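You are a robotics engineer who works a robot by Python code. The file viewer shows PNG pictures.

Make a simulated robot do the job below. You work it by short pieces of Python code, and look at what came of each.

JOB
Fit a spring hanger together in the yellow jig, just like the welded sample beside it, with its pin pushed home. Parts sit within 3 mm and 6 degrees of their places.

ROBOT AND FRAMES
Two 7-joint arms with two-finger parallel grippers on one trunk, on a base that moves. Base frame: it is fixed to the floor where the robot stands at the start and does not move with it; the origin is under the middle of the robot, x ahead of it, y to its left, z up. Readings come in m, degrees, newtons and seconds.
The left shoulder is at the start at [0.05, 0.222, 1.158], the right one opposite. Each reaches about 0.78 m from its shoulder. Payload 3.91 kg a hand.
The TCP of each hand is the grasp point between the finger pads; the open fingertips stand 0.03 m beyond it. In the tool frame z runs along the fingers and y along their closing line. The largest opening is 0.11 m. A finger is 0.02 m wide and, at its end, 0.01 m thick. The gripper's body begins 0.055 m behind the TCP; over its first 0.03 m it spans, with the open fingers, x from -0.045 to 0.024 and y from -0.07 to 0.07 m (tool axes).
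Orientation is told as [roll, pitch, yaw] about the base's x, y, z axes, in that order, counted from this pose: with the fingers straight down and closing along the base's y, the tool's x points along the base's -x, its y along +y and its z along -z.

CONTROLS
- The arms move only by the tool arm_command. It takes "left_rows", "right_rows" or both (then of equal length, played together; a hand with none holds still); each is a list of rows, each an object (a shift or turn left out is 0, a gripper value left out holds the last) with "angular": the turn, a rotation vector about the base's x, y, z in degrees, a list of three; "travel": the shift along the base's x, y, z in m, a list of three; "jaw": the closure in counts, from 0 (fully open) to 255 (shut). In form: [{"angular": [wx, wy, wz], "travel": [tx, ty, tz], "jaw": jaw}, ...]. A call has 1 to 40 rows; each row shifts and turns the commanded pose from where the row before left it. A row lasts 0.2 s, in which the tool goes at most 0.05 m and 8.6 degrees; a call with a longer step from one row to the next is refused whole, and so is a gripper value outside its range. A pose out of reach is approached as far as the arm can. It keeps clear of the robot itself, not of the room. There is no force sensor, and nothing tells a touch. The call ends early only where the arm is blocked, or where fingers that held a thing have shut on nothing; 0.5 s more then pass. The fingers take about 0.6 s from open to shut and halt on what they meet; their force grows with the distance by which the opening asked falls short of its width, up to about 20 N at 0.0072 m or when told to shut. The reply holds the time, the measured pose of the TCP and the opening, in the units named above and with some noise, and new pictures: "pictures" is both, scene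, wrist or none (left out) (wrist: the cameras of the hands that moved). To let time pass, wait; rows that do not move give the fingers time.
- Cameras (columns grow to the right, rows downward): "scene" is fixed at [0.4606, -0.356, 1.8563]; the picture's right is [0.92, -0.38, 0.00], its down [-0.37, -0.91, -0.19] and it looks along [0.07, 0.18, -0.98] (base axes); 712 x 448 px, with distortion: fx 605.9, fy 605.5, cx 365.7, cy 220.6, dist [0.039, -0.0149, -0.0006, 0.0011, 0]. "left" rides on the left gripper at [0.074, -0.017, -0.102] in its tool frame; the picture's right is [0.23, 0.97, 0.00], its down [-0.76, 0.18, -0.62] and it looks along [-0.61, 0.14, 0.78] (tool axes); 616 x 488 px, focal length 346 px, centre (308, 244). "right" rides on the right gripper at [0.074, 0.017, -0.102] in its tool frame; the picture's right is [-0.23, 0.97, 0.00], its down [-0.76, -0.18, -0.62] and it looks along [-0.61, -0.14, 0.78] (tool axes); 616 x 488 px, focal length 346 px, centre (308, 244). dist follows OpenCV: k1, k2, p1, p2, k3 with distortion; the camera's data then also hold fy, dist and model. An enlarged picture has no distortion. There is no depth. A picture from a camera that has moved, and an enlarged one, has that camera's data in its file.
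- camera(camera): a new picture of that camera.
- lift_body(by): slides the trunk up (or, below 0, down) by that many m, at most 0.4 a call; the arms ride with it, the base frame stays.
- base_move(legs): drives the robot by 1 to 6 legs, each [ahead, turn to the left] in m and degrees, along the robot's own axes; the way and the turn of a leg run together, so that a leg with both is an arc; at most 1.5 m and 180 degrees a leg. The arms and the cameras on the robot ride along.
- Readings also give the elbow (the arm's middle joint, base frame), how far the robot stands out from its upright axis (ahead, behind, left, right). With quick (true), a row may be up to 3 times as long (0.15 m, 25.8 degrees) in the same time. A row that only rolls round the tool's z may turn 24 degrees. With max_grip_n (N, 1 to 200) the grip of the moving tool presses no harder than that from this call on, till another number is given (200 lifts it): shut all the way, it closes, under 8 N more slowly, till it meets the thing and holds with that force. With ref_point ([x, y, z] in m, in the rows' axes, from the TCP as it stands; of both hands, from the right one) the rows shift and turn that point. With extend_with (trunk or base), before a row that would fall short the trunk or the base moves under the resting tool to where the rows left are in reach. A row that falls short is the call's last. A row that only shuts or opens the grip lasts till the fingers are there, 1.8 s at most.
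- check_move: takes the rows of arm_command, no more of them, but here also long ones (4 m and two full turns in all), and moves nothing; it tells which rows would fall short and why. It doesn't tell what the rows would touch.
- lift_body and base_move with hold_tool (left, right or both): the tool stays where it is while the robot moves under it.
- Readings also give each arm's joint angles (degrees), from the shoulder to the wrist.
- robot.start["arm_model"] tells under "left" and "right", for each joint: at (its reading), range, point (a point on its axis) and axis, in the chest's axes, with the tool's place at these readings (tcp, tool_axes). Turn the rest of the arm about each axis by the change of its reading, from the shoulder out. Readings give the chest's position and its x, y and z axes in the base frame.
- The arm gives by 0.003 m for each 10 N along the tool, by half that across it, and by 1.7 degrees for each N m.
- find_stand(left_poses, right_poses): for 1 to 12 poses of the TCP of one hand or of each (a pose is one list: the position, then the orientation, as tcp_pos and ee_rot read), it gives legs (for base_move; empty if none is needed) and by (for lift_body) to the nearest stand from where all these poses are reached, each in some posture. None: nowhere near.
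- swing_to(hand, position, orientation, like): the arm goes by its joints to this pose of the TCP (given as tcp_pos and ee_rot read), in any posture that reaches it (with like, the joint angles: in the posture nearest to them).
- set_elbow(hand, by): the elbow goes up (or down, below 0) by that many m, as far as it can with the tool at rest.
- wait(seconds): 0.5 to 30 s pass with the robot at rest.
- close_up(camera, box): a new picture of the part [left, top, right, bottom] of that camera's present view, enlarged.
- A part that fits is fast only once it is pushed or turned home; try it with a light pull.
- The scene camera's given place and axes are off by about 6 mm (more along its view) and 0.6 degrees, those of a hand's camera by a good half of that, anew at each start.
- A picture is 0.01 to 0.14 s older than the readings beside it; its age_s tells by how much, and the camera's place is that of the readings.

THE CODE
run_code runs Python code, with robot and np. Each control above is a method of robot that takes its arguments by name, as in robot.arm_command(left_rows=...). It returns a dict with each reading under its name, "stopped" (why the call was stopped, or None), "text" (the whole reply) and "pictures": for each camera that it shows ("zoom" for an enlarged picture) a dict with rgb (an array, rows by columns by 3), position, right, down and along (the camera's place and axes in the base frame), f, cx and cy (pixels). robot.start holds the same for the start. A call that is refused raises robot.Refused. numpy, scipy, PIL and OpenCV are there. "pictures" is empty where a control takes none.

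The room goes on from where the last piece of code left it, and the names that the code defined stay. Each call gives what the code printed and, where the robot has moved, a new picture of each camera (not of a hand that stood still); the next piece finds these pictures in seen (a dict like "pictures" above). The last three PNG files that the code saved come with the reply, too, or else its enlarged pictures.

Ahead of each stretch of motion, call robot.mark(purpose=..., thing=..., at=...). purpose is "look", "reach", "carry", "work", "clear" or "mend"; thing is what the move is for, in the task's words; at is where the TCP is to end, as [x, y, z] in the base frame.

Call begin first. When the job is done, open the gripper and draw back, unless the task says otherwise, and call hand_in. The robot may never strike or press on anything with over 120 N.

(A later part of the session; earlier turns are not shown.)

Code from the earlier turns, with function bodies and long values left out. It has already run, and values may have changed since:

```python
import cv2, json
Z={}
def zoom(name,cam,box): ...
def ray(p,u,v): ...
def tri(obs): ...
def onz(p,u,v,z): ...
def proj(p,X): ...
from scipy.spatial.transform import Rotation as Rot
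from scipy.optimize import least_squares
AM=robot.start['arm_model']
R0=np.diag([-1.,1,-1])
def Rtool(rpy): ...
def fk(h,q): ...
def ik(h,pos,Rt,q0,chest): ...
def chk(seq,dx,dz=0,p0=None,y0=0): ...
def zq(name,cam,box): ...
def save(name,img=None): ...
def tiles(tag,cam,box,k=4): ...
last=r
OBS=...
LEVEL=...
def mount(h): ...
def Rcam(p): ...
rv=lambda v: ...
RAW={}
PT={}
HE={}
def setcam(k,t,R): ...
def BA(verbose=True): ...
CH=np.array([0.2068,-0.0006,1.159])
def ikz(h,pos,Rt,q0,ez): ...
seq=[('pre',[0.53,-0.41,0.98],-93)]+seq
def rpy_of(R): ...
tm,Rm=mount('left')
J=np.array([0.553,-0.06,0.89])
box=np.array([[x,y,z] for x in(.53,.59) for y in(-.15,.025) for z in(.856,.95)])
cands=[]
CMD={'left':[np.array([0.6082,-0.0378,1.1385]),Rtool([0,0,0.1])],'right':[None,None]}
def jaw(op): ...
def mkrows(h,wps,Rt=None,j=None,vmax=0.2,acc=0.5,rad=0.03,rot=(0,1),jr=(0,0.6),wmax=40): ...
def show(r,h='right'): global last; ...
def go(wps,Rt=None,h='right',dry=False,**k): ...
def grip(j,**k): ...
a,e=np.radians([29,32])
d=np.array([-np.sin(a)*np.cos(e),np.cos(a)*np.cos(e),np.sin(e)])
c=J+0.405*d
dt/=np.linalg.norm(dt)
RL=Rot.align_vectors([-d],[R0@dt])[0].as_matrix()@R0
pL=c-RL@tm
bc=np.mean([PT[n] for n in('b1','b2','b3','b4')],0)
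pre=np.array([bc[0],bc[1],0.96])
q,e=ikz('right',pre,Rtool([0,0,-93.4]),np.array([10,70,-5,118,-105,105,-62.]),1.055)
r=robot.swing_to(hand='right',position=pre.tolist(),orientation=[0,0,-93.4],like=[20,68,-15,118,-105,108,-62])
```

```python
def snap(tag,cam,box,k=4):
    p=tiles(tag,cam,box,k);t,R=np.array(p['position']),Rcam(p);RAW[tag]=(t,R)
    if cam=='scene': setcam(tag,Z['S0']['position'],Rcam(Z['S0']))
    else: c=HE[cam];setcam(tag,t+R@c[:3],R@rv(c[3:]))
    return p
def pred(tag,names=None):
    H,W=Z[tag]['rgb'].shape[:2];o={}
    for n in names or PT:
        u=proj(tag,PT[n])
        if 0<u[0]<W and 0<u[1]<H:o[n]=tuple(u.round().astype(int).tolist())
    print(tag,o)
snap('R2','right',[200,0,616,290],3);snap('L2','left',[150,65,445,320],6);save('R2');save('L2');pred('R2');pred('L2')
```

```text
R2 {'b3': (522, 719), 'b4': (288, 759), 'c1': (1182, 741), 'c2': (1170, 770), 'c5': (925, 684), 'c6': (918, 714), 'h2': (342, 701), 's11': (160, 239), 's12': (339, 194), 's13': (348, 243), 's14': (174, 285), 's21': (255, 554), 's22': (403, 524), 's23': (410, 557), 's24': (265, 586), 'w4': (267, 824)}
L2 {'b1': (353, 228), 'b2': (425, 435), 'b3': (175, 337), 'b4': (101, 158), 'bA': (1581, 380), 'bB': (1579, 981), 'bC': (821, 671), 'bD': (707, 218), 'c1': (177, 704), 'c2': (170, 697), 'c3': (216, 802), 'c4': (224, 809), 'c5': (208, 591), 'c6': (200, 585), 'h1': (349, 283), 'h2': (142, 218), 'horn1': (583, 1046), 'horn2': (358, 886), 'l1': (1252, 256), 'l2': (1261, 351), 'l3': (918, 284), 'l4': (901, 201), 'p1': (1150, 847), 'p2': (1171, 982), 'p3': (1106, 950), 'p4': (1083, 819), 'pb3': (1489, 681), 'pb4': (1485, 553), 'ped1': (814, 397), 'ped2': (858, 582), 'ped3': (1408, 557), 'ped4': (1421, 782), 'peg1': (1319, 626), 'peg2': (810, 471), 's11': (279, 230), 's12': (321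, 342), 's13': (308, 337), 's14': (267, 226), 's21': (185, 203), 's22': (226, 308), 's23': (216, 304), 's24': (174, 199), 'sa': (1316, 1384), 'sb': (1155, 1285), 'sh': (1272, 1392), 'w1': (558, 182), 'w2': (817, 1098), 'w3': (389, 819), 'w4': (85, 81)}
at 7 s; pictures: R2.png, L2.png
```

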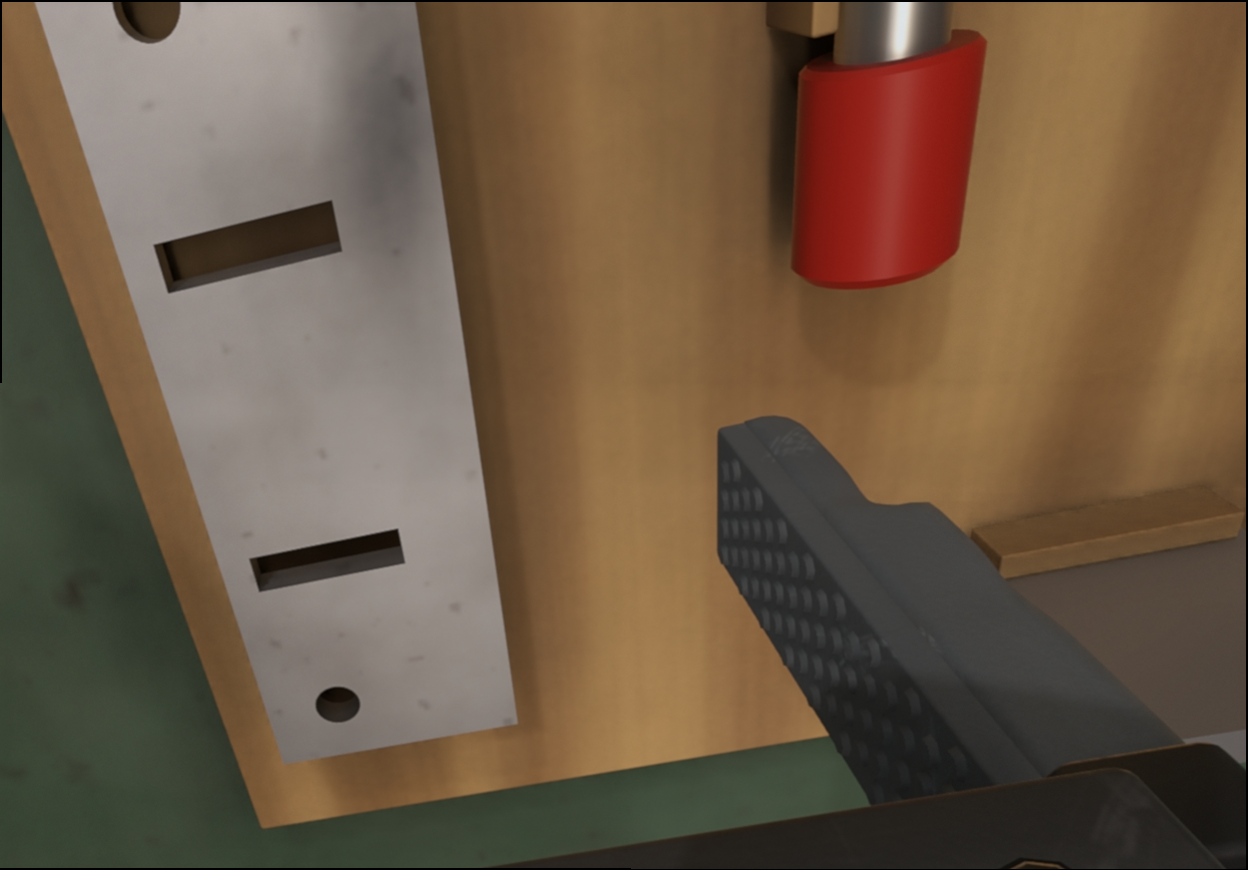

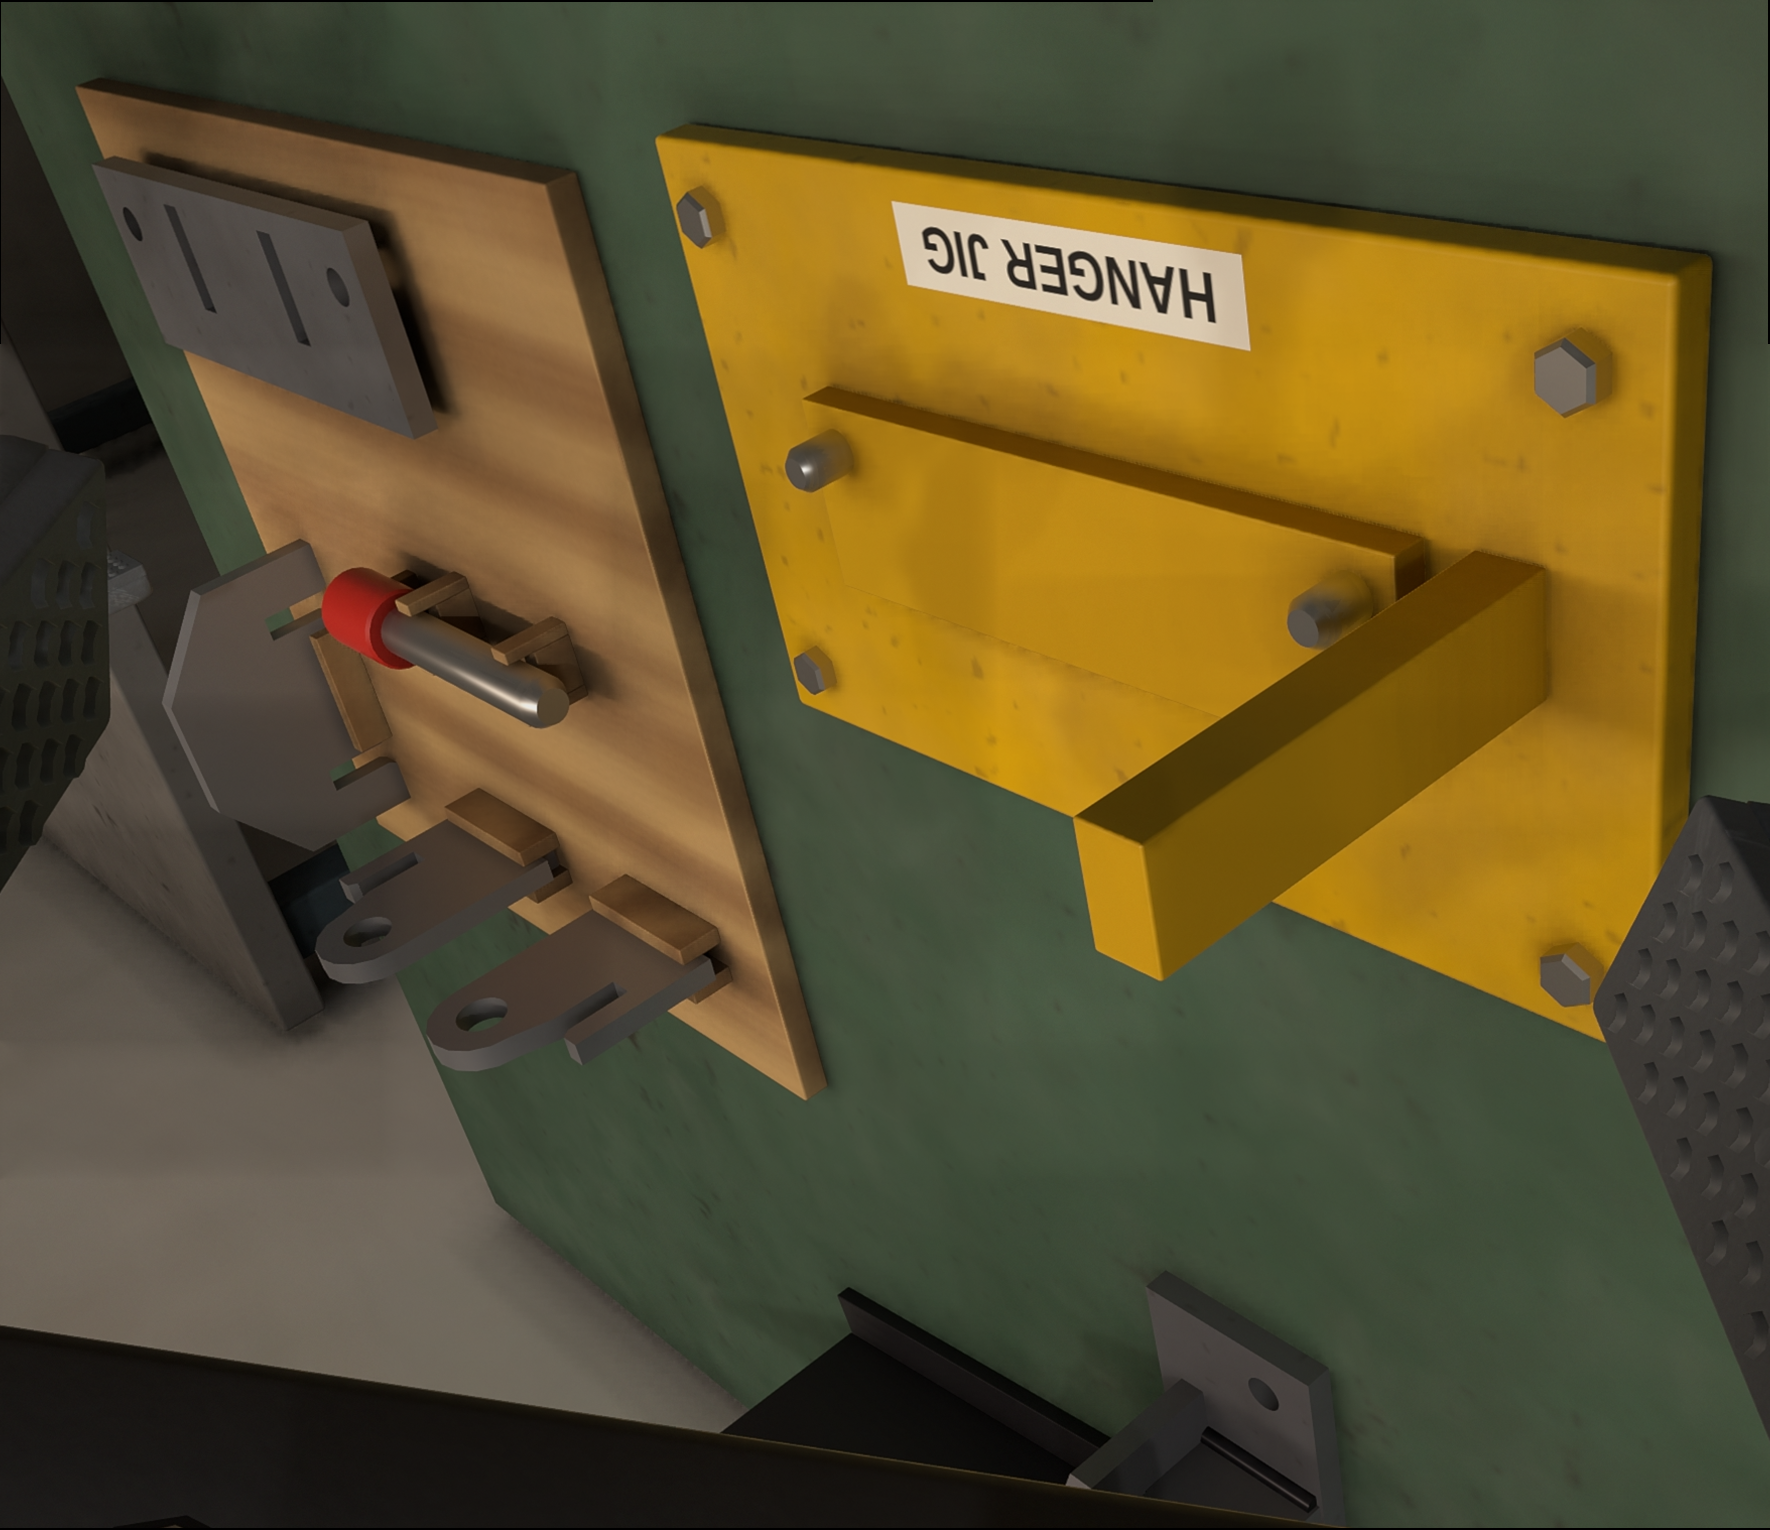

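```python
OBS['R2']=dict(b3=(517,724),b4=(285,764),h2=(338,704),s11=(154,245),s12=(332,201),s13=(342,250),s14=(168,293),s21=(250,559),s22=(398,529),s23=(405,562),s24=(260,591),w4=(263,828))
OBS['L2']=dict(b1=(343,232),b2=(415,438),b3=(167,343),b4=(93,165),bA=(1561,380),bB=(1562,979),bC=(808,672),bD=(692,219),c1=(170,710),c4=(218,813),c5=(201,597),h1=(338,287),h2=(133,224),horn1=(574,1049),horn2=(350,890),l1=(1241,255),l2=(1250,351),l3=(908,284),l4=(891,201),p1=(1142,845),p2=(1162,981),p3=(1096,949),p4=(1074,818),pb4=(1476,551),ped1=(803,398),ped3=(1394,556),peg1=(1303,627),peg2=(796,471),sa=(1308,1385),sb=(1146,1286),sh=(1263,1394),w1=(547,184),w2=(806,1101),w4=(76,88),s11=(269,234),s12=(310,345),s21=(175,208),s22=(216,313))
BA()
for n in PT: print(n,PT[n])
def chk2(seq,pre_rows=[]):
    p=CMD['right'][0].copy();y=rpy_of(CMD['right'][1])[2];y=y-360 if y>60 else y;rows=[]
    for n,P,Y in seq:
        rows.append({'travel':list(map(float,np.array(P)-p)),'angular':[0,0,float(Y-y)]});p=np.array(P);y=Y
    return robot.check_move(right_rows=rows)['text']
sB=[('base',[0.531,-0.402,0.884],-93),('up',[0.531,-0.402,0.92],-93),('jig',[0.557,-0.055,0.92],-92),('jig',[0.557,-0.055,0.884],-92),('jig',[0.557,-0.055,0.95],-92),('ch2',[0.727,-0.385,0.99],-93),('ch2',[0.727,-0.385,0.92],-93),('ch2',[0.727,-0.385,0.98],-93),('j2',[0.55,-0.087,0.97],-2),('j2',[0.55,-0.087,0.93],-2),
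('ch1',[0.733,-0.3,0.99],-93),('ch1',[0.733,-0.3,0.92],-93),('j1',[0.55,-0.022,1.0],-182),('j1',[0.55,-0.022,0.93],-182),('cross',[0.687,-0.486,0.99],-183),('cross',[0.687,-0.486,0.92],-183),('j3',[0.575,-0.06,0.98],-92),('pin',[0.63,-0.39,0.95],-93),('pin',[0.63,-0.39,0.89],-93),('pinj',[0.548,-0.21,0.94],-92),('pinj',[0.548,-0.11,0.94],-92)]
print(chk2(sB))
```

```text
S0 rms 0.51 []
R1 rms 0.46 []
L1 rms 0.49 []
R0 rms 0.72 []
L0 rms 0.66 []
R2 rms 0.33 []
L2 rms 0.5 []
right fing [ 0.1  0.4 -0.4  0.1  0.2 -0.3  0.4  0.2]
left fing [ 0.1  0.1 -0.1  0.2 -0.1 -0.1 -0.1 -0.1]
C [[ 0.9646 -4.0503  0.9725  8.0938 -3.9953  5.0187]
 [ 2.1082  0.0176  4.674   2.8298 -0.5161  3.5526]
 [-0.6749  1.6825  0.5171 10.515   2.884  -2.3099]]
sd [[1.8839 1.8346 1.1745 2.1657 2.265  1.6447]
 [0.2928 0.39   0.4966 1.2987 1.432  1.0795]
 [0.3195 0.4417 0.5033 1.7067 1.5452 1.1859]]
V [[ 0.0163  0.0219  0.0035  0.1482  0.0264 -0.068 ]
 [-0.0988  0.2402  0.047   1.0427  1.4573  0.2566]
 [ 0.0543 -0.2578 -0.1446 -0.8876  0.4525 -0.9762]
 [ 0.0098 -0.378  -0.0145 -1.1441 -0.8881  0.0082]
 [-0.253  -0.0217  0.4113 -0.2223 -0.4989 -0.1346]
 [ 0.0597  0.3778  0.0722  0.2969 -0.053  -0.0395]
 [ 0.2081  0.016  -0.3678  1.428   0.3962  0.7297]] g [0.0096 0.0299] sdX [0.3989 0.4006 0.6133]
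b1 [ 0.5071 -0.3157  0.8654]
b2 [ 0.5645 -0.3194  0.8653]
b3 [ 0.5545 -0.4882  0.8653]
b4 [ 0.4971 -0.4846  0.8653]
bA [0.5077 0.0561 0.8539]
bB [0.617  0.0517 0.8538]
bC [ 0.608  -0.1672  0.8537]
bD [ 0.4984 -0.1626  0.8539]
c1 [ 0.6639 -0.4808  0.9198]
c2 [ 0.6636 -0.4885  0.9192]
c3 [ 0.707  -0.4909  0.9202]
c4 [ 0.7077 -0.4835  0.9201]
c5 [ 0.6324 -0.4785  0.8937]
c6 [ 0.6317 -0.4866  0.8933]
h1 [ 0.5229 -0.3317  0.8654]
h2 [ 0.5147 -0.4709  0.8654]
horn1 [ 0.7333 -0.2686  0.9083]
horn2 [ 0.7248 -0.414   0.9079]
l1 [ 0.4961 -0.0079  0.8499]
l2 [ 0.5119 -0.0086  0.8499]
l3 [ 0.5083 -0.0982  0.8498]
l4 [ 0.4925 -0.0977  0.8498]
p1 [0.5405 0.0487 0.9409]
p2 [0.564  0.0479 0.9411]
p3 [0.5633 0.0344 0.9411]
p4 [0.54   0.0353 0.9411]
pb3 [0.5633 0.0344 0.8498]
pb4 [0.54   0.0354 0.8497]
ped1 [ 0.5331 -0.1341  0.8568]
ped2 [ 0.5763 -0.1354  0.8569]
ped3 [0.5396 0.0248 0.857 ]
ped4 [0.5827 0.0232 0.8569]
peg1 [0.5487 0.0147 0.8692]
peg2 [ 0.543  -0.1246  0.8692]
s11 [ 0.511  -0.3649  0.8654]
s12 [ 0.543  -0.3669  0.8654]
s13 [ 0.5425 -0.3749  0.8654]
s14 [ 0.5104 -0.373   0.8654]
s21 [ 0.5073 -0.4285  0.8655]
s22 [ 0.5392 -0.4304  0.8655]
s23 [ 0.5388 -0.4384  0.8654]
s24 [ 0.5068 -0.4365  0.8654]
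sa [ 0.7828 -0.0361  0.8474]
sb [ 0.7807 -0.0934  0.8475]
sh [ 0.7969 -0.0533  0.8476]
w1 [ 0.4963 -0.2304  0.8488]
w2 [ 0.7844 -0.2474  0.849 ]
w3 [ 0.7674 -0.535   0.8489]
w4 [ 0.4796 -0.5182  0.849 ]
every row is in reach
at 7 s; pictures: scene
```

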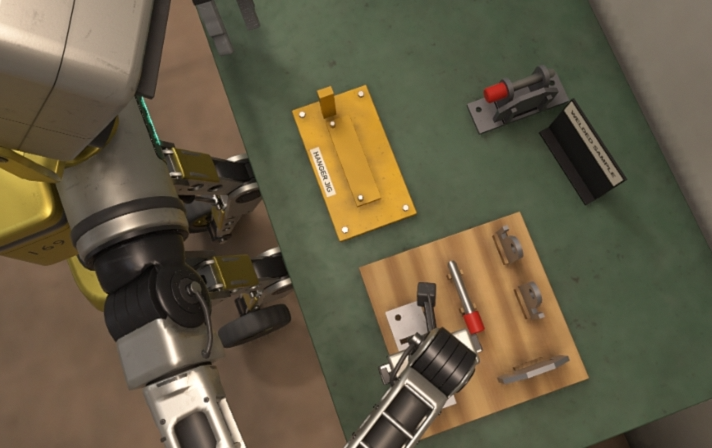

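```python
def onplane(p,u,v,P0,n):
    if isinstance(p,str): p=Z[p]
    o,d=ray(p,u,v);return o+d*((P0-o)@n)/(d@n)
def height(p,u,v,P0):
    o,d=ray(Z[p],u,v);n=np.array([d[0],d[1],0]);return onplane(p,u,v,P0,n)
print('plate bottom',height('L2',368,221,PT['b1']),height('L2',438,425,PT['b2']),'sample bottom',height('L2',1328,1369,PT['sa']))
bc=np.mean([PT[n] for n in('b1','b2','b3','b4')],0)
go([[bc[0],bc[1],0.8853]],Rtool([0,0,-93.4]),j=jaw(0.074),jr=(0,1),vmax=0.12)
grip(255)
snap('R3','right',[120,0,480,310],4);save('R3');pred('R3')
```

```text
plate bottom [ 0.507  -0.3157  0.8574] [ 0.5639 -0.3196  0.8571] sample bottom [ 0.7831 -0.0358  0.8399]
stopped None t 9.0 tcp [0.531, -0.4016, 0.8851] [-0.3, 0.1, -93.2] open 0.0739 q [20.5, 88.9, -36.8, 117.2, -98.4, 76.3, -57.9] el [0.278, -0.5164, 1.1491] trunk [-0.4, 0.082]
  cmd [ 0.5308 -0.402   0.8853] [  0.    0.  -93.4]
stopped None t 10.0 tcp [0.5313, -0.4018, 0.8849] [-0.3, 0.1, -93.3] open 0.0576 q [20.5, 88.7, -36.8, 117.1, -98.5, 76.4, -57.9] el [0.2777, -0.5203, 1.1466] trunk [-0.4, 0.082]
  cmd [ 0.5308 -0.402   0.8853] [  0.    0.  -93.4]
R3 {'h1': (389, 76), 's11': (429, 542), 's12': (778, 462), 's13': (796, 550), 's14': (459, 625), 's21': (626, 1060), 's22': (895, 1015), 's23': (906, 1065), 's24': (644, 1109)}
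at 10 s; pictures: scene, right, R3.png
```

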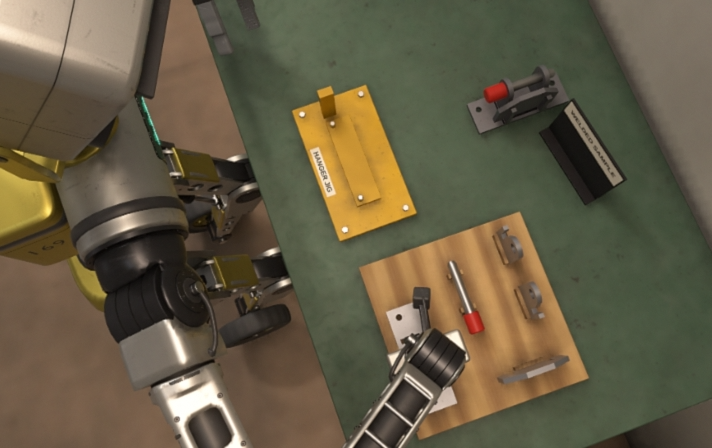

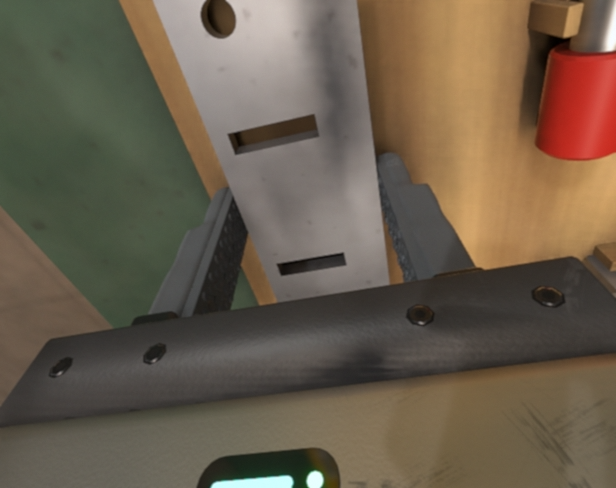

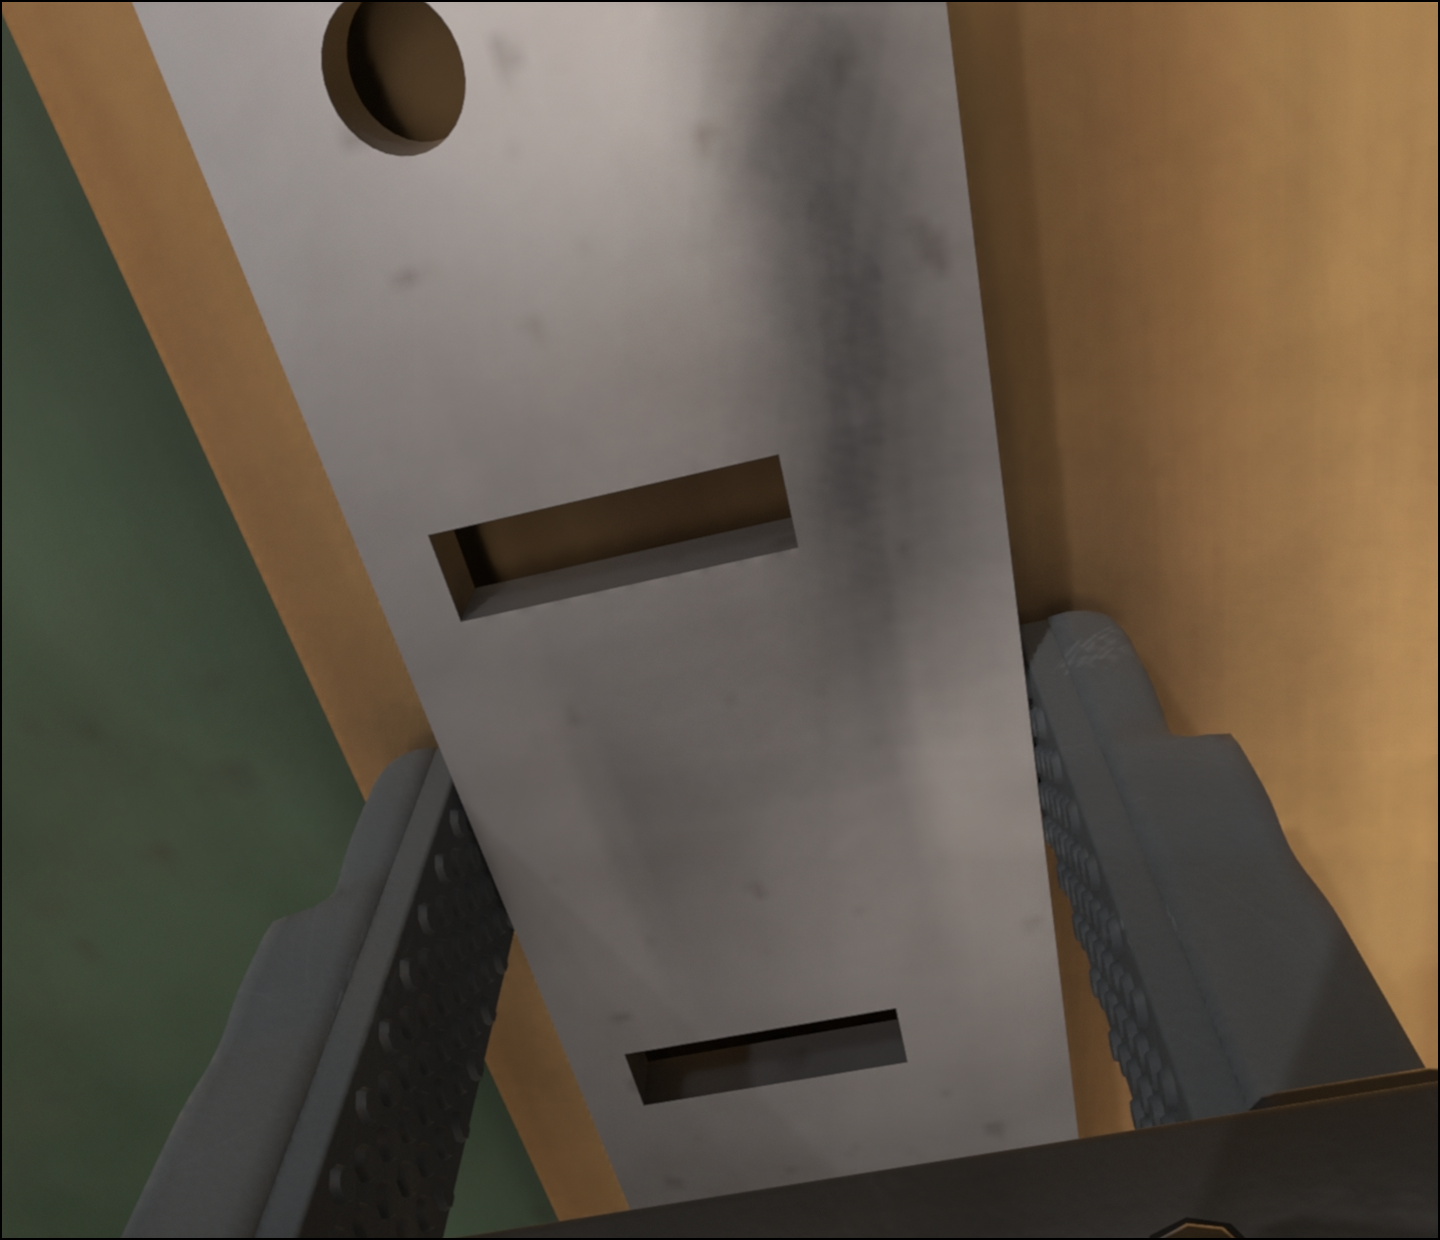

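```python
hm=(PT['h1']+PT['h2'])/2;pm=(PT['peg1']+PT['peg2'])/2
yawof=lambda d:np.degrees(np.arctan2(-d[0],d[1]))
yb=yawof(PT['h1']-PT['h2']);yj=yawof(PT['peg1']-PT['peg2']+PT['bA']-PT['bD']+PT['bB']-PT['bC']);print(yb,yj)
Rz=lambda a:rv([0,0,np.radians(a)])
BASE={n:Rz(-yb)@(PT[n]-hm) for n in LEVEL[5]};print({k:(v*1000).round(1).tolist() for k,v in BASE.items()})
tg=pm+Rz(yj-yb)@(CMD['right'][0]-hm);tg[2]=0.8848
robot.mark(purpose='carry',thing='base plate',at=tg.tolist())
p=CMD['right'][0]
go([[p[0],p[1],0.93],[tg[0],tg[1],0.93],[tg[0],tg[1],0.903]],Rtool([0,0,-93.4+yj-yb]))
snap('R4','right',[120,0,480,310],4);save('R4');snap('L4','left',[245,70,445,250],6);save('L4');pred('L4');pred('R4')
```

```text
-3.3643673350820413 -2.368909319677697
{'b1': [-16.7, 84.8, -0.0], 'b2': [40.8, 84.5, -0.1], 'b3': [40.7, -84.7, -0.0], 'b4': [-16.7, -84.5, -0.0], 'h1': [-0.0, 69.7, 0.0], 'h2': [-0.0, -69.7, -0.0], 's11': [-9.9, 35.8, 0.1], 's12': [22.1, 35.7, 0.1], 's13': [22.1, 27.7, 0.0], 's14': [-10.0, 27.7, 0.1], 's21': [-9.9, -27.8, 0.1], 's22': [22.1, -27.9, 0.1], 's23': [22.1, -35.9, -0.0], 's24': [-9.9, -35.9, 0.0]}
stopped None t 13.0 tcp [0.5574, -0.0561, 0.9041] [-0.1, 0.0, -92.5] open 0.0576 q [67.9, 27.1, -79.4, 114.7, -107.8, 98.2, -2.9] el [0.5123, -0.3402, 1.0596] trunk [-0.4, 0.082]
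  cmd [ 0.5578 -0.0554  0.903 ] [  0.    0.  -92.4]
L4 {'bA': (997, 349), 'bB': (997, 949), 'bC': (243, 643), 'bD': (128, 189), 'horn1': (8, 1019), 'l1': (676, 225), 'l2': (685, 320), 'l3': (343, 254), 'l4': (326, 171), 'p1': (577, 814), 'p2': (597, 950), 'p3': (531, 918), 'p4': (509, 787), 'pb3': (914, 648), 'pb4': (911, 520), 'ped1': (238, 368), 'ped2': (281, 553), 'ped3': (829, 525), 'ped4': (842, 751), 'peg1': (739, 596), 'peg2': (231, 442), 'w2': (241, 1071)}
R4 {'bC': (1232, 1212), 'l1': (82, 407), 'l2': (216, 372), 'l3': (499, 1005), 'l4': (397, 1025), 'ped1': (729, 1174), 'ped2': (1008, 1127), 'peg1': (409, 20), 'peg2': (776, 1180)}
at 13 s; pictures: scene, right, R4.png, L4.png
```

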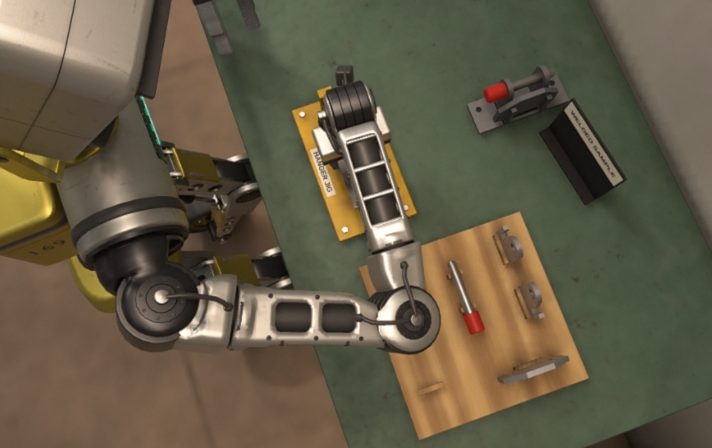

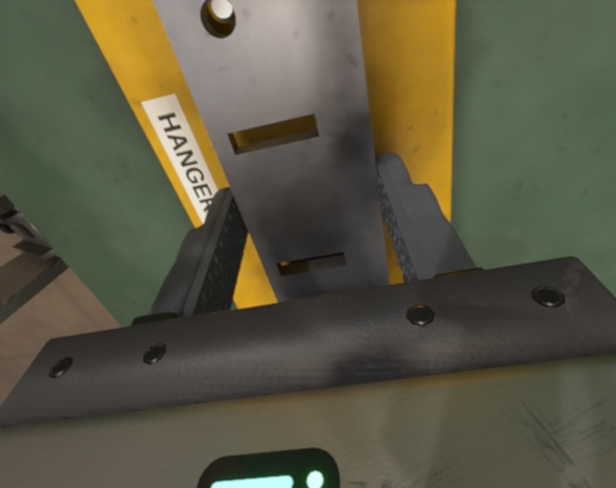

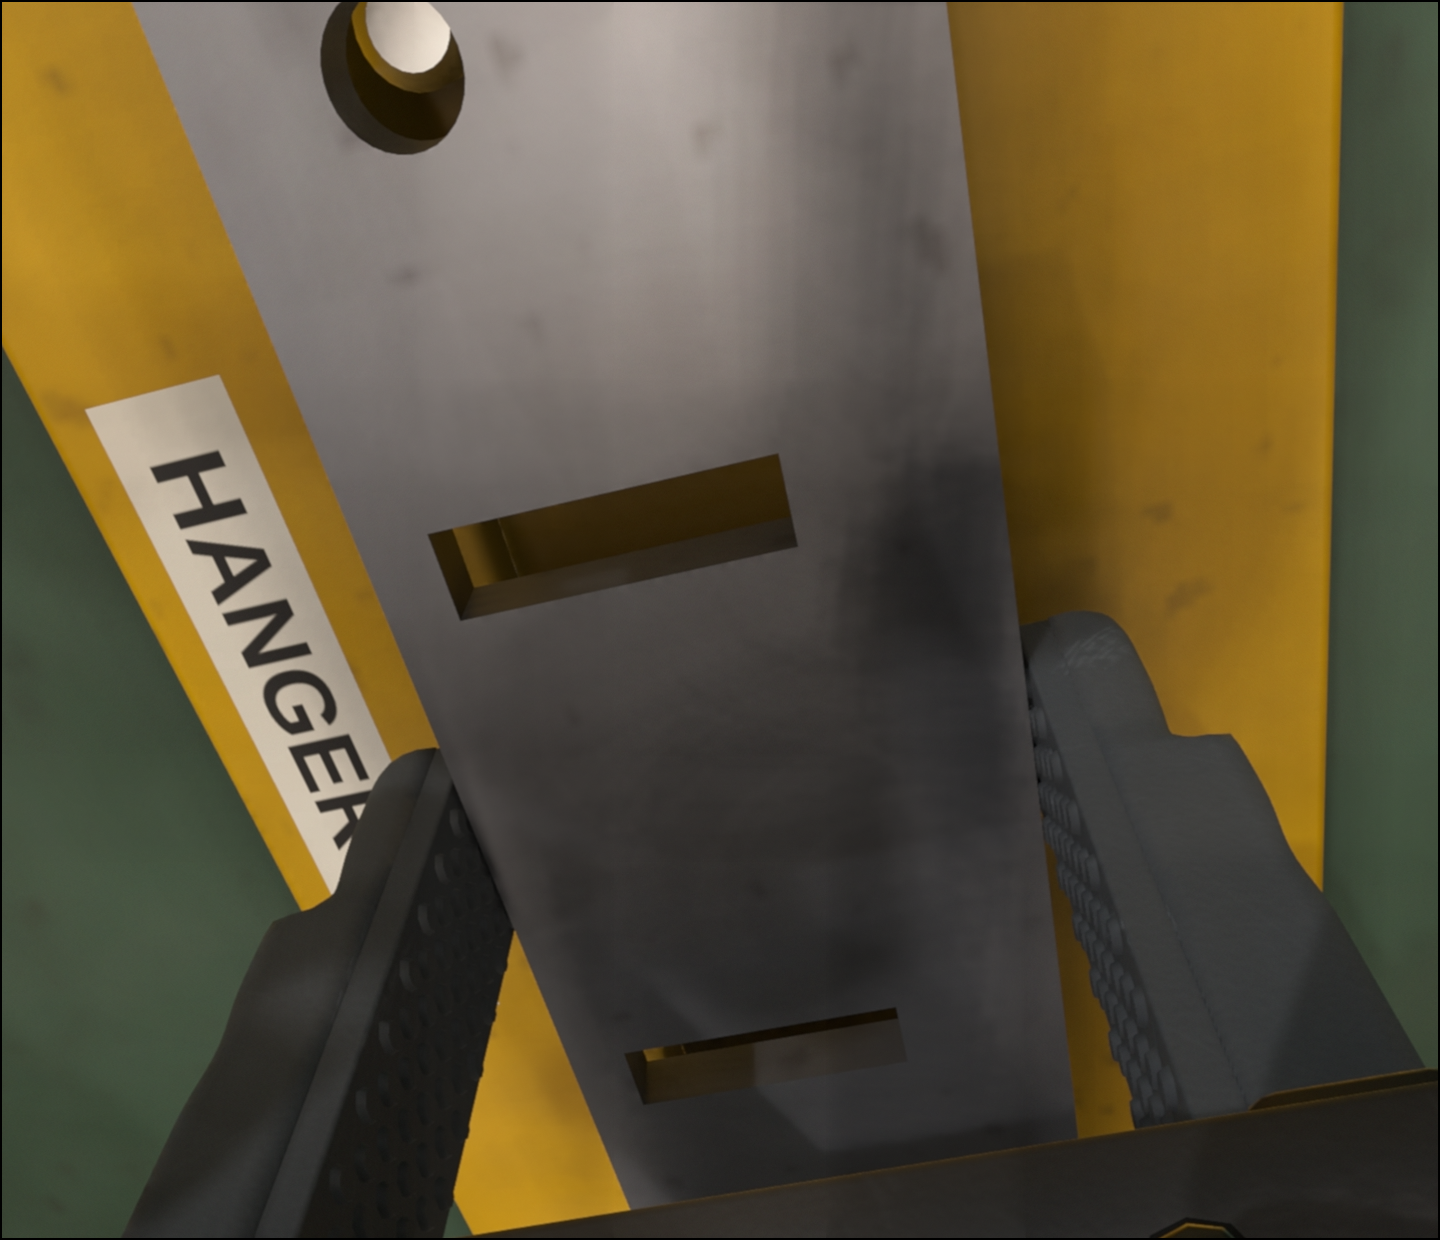

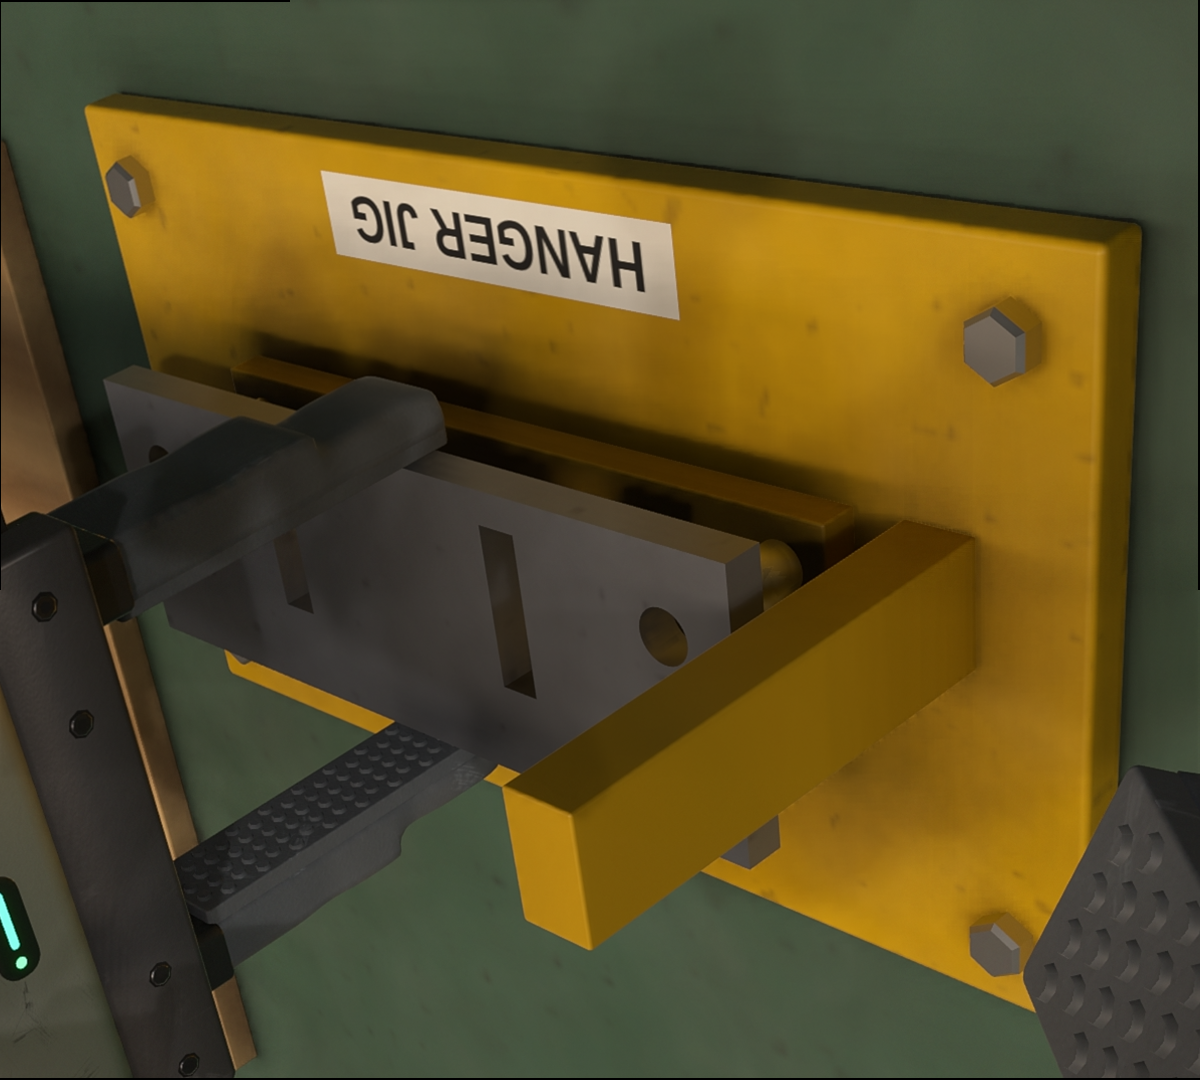

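```python
def fit(model,obs,t0,Rp0,sp=(.003,.03),scam=(.0007,.002)):
    views=list(obs);P0=[(np.array(Z[k]['position']),Rcam(Z[k])) for k in views]
    def f(x,rep=False):
        t=t0+x[:3];R=rv(x[3:6])@Rp0;r=[x[:3]/sp[0],x[3:6]/sp[1]]
        for i,k in enumerate(views):
            v=x[6+6*i:12+6*i];tc=P0[i][0]+v[:3];Rc=rv(v[3:])@P0[i][1];p=Z[k];ns=list(obs[k])
            X=np.array([t+R@model[n] if n in model else PT[n] for n in ns]);d=(X-tc)@Rc
            e=np.c_[p['cx']+p['f']*d[:,0]/d[:,2],p['cy']+p['f']*d[:,1]/d[:,2]]-np.array([obs[k][n] for n in ns]);r+=[e.ravel(),v[:3]/scam[0],v[3:]/scam[1]]
            if rep: setcam(k,tc,Rc);print(k,'rms',np.sqrt((e**2).mean()).round(2),'cam',(v*1000).round(1),[(n,ee.round(1).tolist()) for n,ee in zip(ns,e) if abs(ee).max()>2])
        return np.concatenate(r)
    s=least_squares(f,np.zeros(6+6*len(views)),x_scale=1e-3,loss='soft_l1',f_scale=2.);f(s.x,True)
    t=t0+s.x[:3];R=rv(s.x[3:6])@Rp0;print('pose',t,Rot.from_matrix(R).as_euler('xyz',degrees=True).round(2),'sd',(np.sqrt(np.diag(np.linalg.inv(s.jac.T@s.jac)))[:6]*1000).round(2));return t,R
LFIX=dict(l1=(671,224),l2=(680,320),l3=(337,254),l4=(321,171),bA=(991,349),bB=(991,948),bD=(121,189),p1=(572,814),p2=(592,950),p3=(526,918),p4=(503,787))
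t,R=fit(BASE,{'R4':dict(l1=(85,410),l2=(219,375),peg1=(408,25),s11=(428,534),s12=(778,453),s13=(797,546),s14=(461,620),s21=(625,1054),s22=(896,1008),s23=(907,1061),s24=(644,1105),h1=(393,75)),
'L4':dict(LFIX,b1=(725,563),b4=(104,380),b3=(169,627),s11=(511,535),s12=(536,698),s13=(504,686),s14=(479,526),s22=(313,613),s23=(288,604),h1=(663,636))},np.r_[pm[:2],0.883],Rz(yj))
print(t+R@BASE['h1']-PT['peg1'],t+R@BASE['h2']-PT['peg2'])
```

```text
R4 rms 1.51 cam [ 0.4  0.1  0.8  1.9  0.4 -1. ] [('s11', [2.8, 2.6]), ('s12', [-0.4, 4.2]), ('h1', [-0.9, -2.8])]
L4 rms 0.51 cam [-0.1  0.1 -0.1  1.9  0.1  1. ] []
pose [ 0.5463 -0.0572  0.8841] [-0.1  -0.24 -2.52] sd [0.08 0.1  0.12 1.49 3.57 1.08]
[ 0.0007 -0.0023  0.0148] [ 0.0003 -0.0022  0.015 ]
at 13 s; pictures: none, as the robot has not moved
```

```python
for n in('s11','s12'):BASE[n][1]=.0360
for n in('s13','s14'):BASE[n][1]=.0276
for n in('s21','s22'):BASE[n][1]=-.0276
for n in('s23','s24'):BASE[n][1]=-.0360
for n in BASE: BASE[n][2]=0
p=CMD['right'][0]+[-0.0005,0.0022,0]
go([[p[0],p[1],0.899],[p[0],p[1],0.8835]],Rtool([0,0,-92.3]),vmax=0.03,rad=0.002)
snap('R5','right',[120,0,480,310],3);save('R5');snap('L5','left',[245,70,445,250],6);save('L5')
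print({n:proj('L4',np.r_[pm[:2],0.8649]+Rz(yj)@BASE[n]).round().tolist() for n in BASE})
```

```text
stopped None t 14.5 tcp [0.5579, -0.0538, 0.8854] [-0.3, -0.1, -92.2] open 0.0576 q [66.3, 26.6, -81.1, 113.3, -110.1, 96.3, -3.7] el [0.5098, -0.34, 1.0524] trunk [-0.4, 0.082]
  cmd [ 0.5573 -0.0532  0.8835] [  0.    0.  -92.3]
{'b1': [816.0, 511.0], 'b2': [832.0, 814.0], 'b3': [241.0, 590.0], 'b4': [181.0, 346.0], 'h1': [750.0, 585.0], 'h2': [241.0, 433.0], 's11': [597.0, 489.0], 's12': [618.0, 651.0], 's13': [585.0, 639.0], 's14': [563.0, 479.0], 's21': [362.0, 424.0], 's22': [391.0, 572.0], 's23': [364.0, 564.0], 's24': [334.0, 417.0]}
at 15 s; pictures: scene, right, R5.png, L5.png
```

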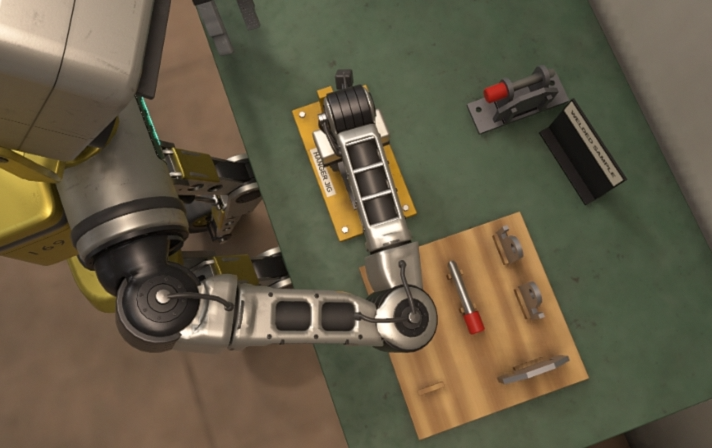

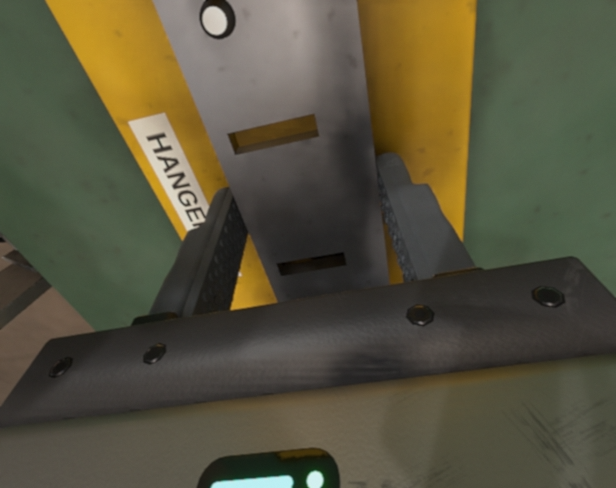

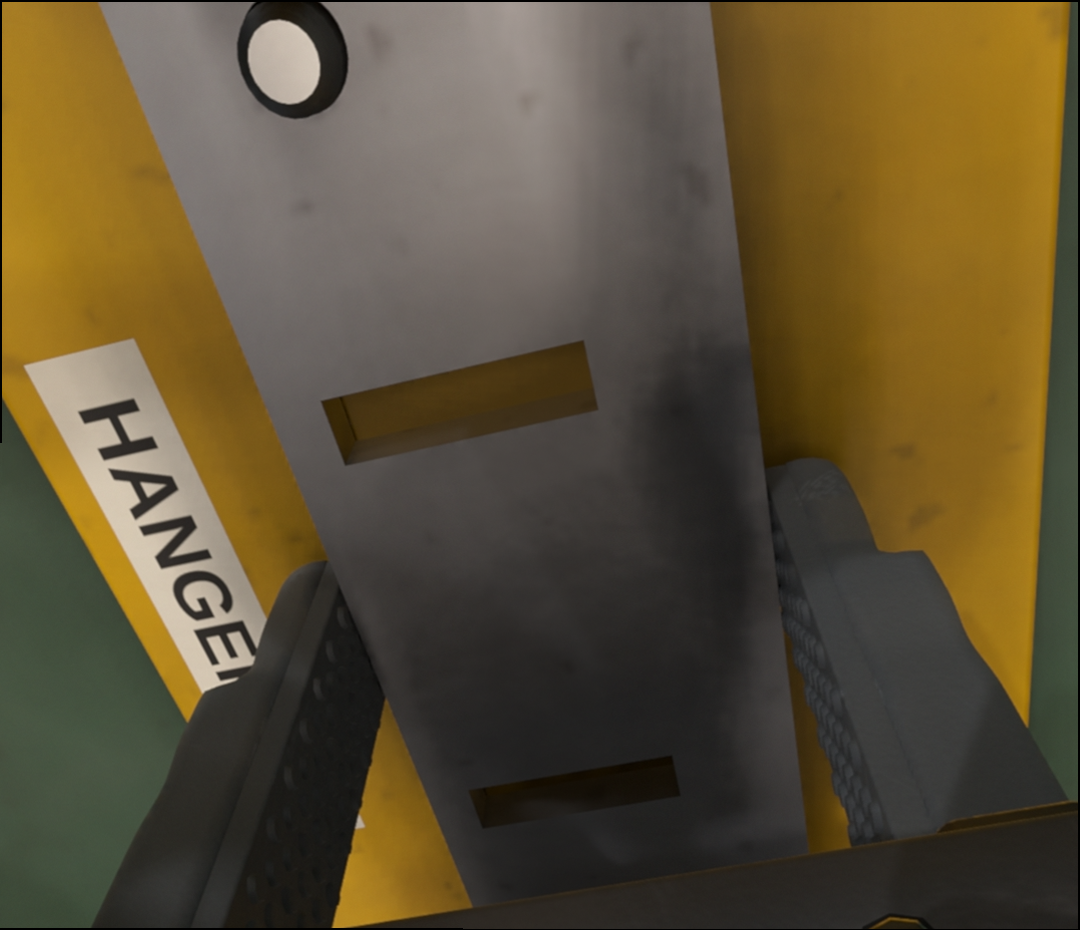

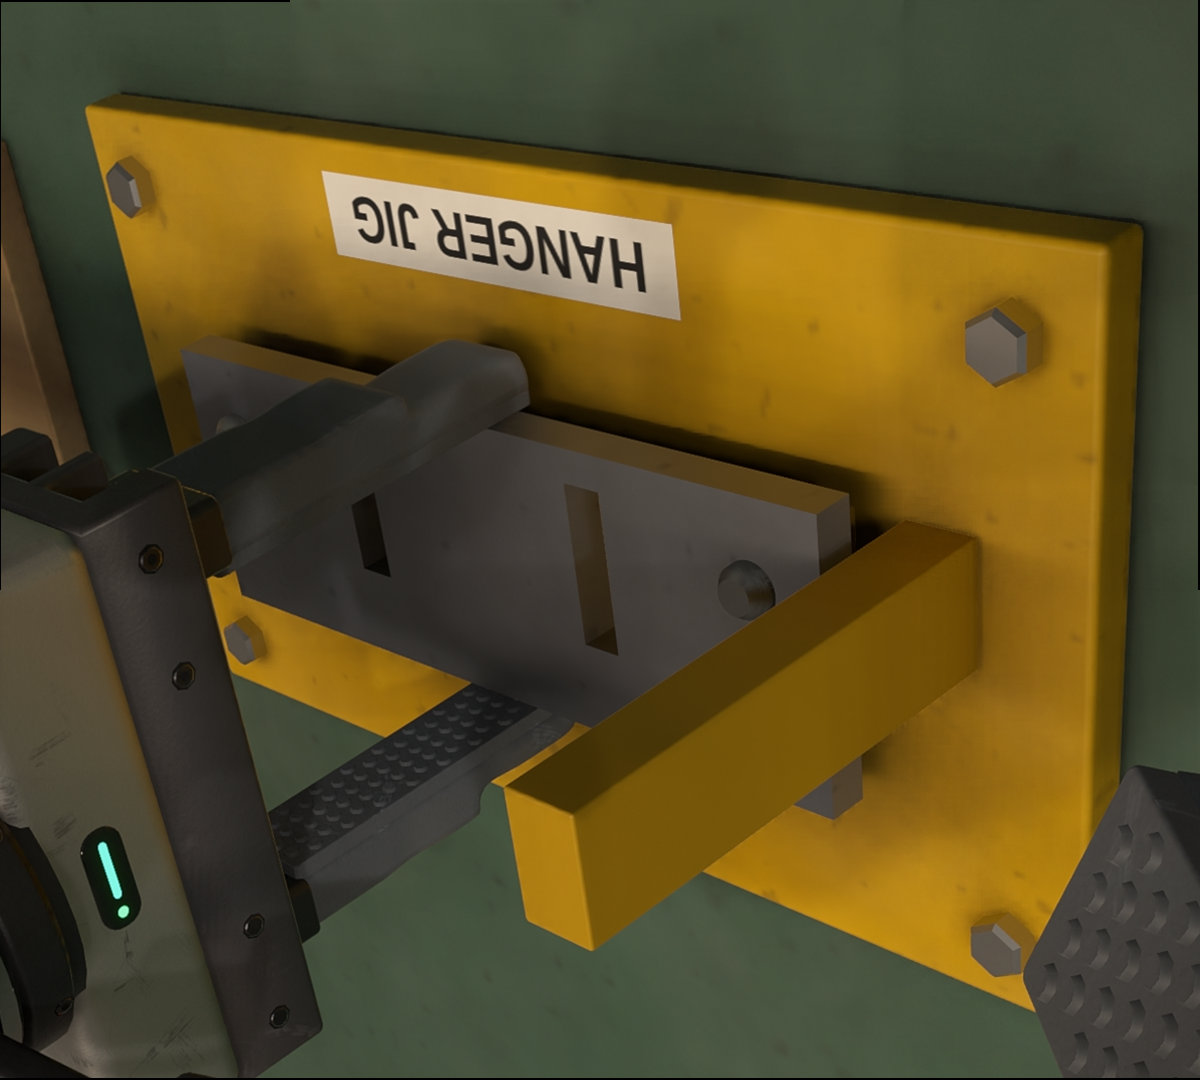

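```python
def rect(tag,O,U,V,ur,vr,s=8,gain=1.6,grid=10):
    u=np.arange(ur[0],ur[1],1/s);v=np.arange(vr[1],vr[0],-1/s);uu,vv=np.meshgrid(u,v)
    uv=proj(tag,O+uu[...,None]*U/1000+vv[...,None]*V/1000).astype(np.float32)
    im=np.clip(cv2.remap(Z[tag]['rgb'],uv[...,0]-.5,uv[...,1]-.5,cv2.INTER_CUBIC).astype(float)*gain,0,255).astype(np.uint8).copy()
    for a in range(int(np.ceil(ur[0]/grid))*grid,ur[1],grid):
        cv2.putText(im,str(a),(int((a-ur[0])*s)-8,12),0,.4,(0,255,255))
        for b in range(int(np.ceil(vr[0]/grid))*grid,vr[1],grid):
            cv2.drawMarker(im,(int((a-ur[0])*s),int((vr[1]-b)*s)),(0,255,255),0,5)
            cv2.putText(im,str(b),(0,int((vr[1]-b)*s)+4),0,.4,(0,255,255))
    return im
ex,ey,ez=Rz(-3.38).T
O1=np.r_[(PT['horn1']-ex*.004)[:2],0.8489];O2=np.r_[(PT['horn2']-ex*.004)[:2],0.8489]
print((PT['horn1']-PT['horn2'])@ex)
save('a',np.hstack([rect(k,O1,ey,ez,(-60,12),(-5,95)) for k in('L2','L1','R1')]))
save('b',np.hstack([rect(k,O2,-ey,ez,(-60,12),(-5,95)) for k in('L2','S0','R1')]))
O3=np.r_[((PT['c1']+PT['c4'])/2)[:2],0.8489]
save('c',np.hstack([rect(k,O3,ex,ez,(-62,62),(-5,80),7) for k in('L2','R1')]))
```

```text
-0.00013959586046237736
at 15 s; pictures: a.png, b.png, c.png
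```

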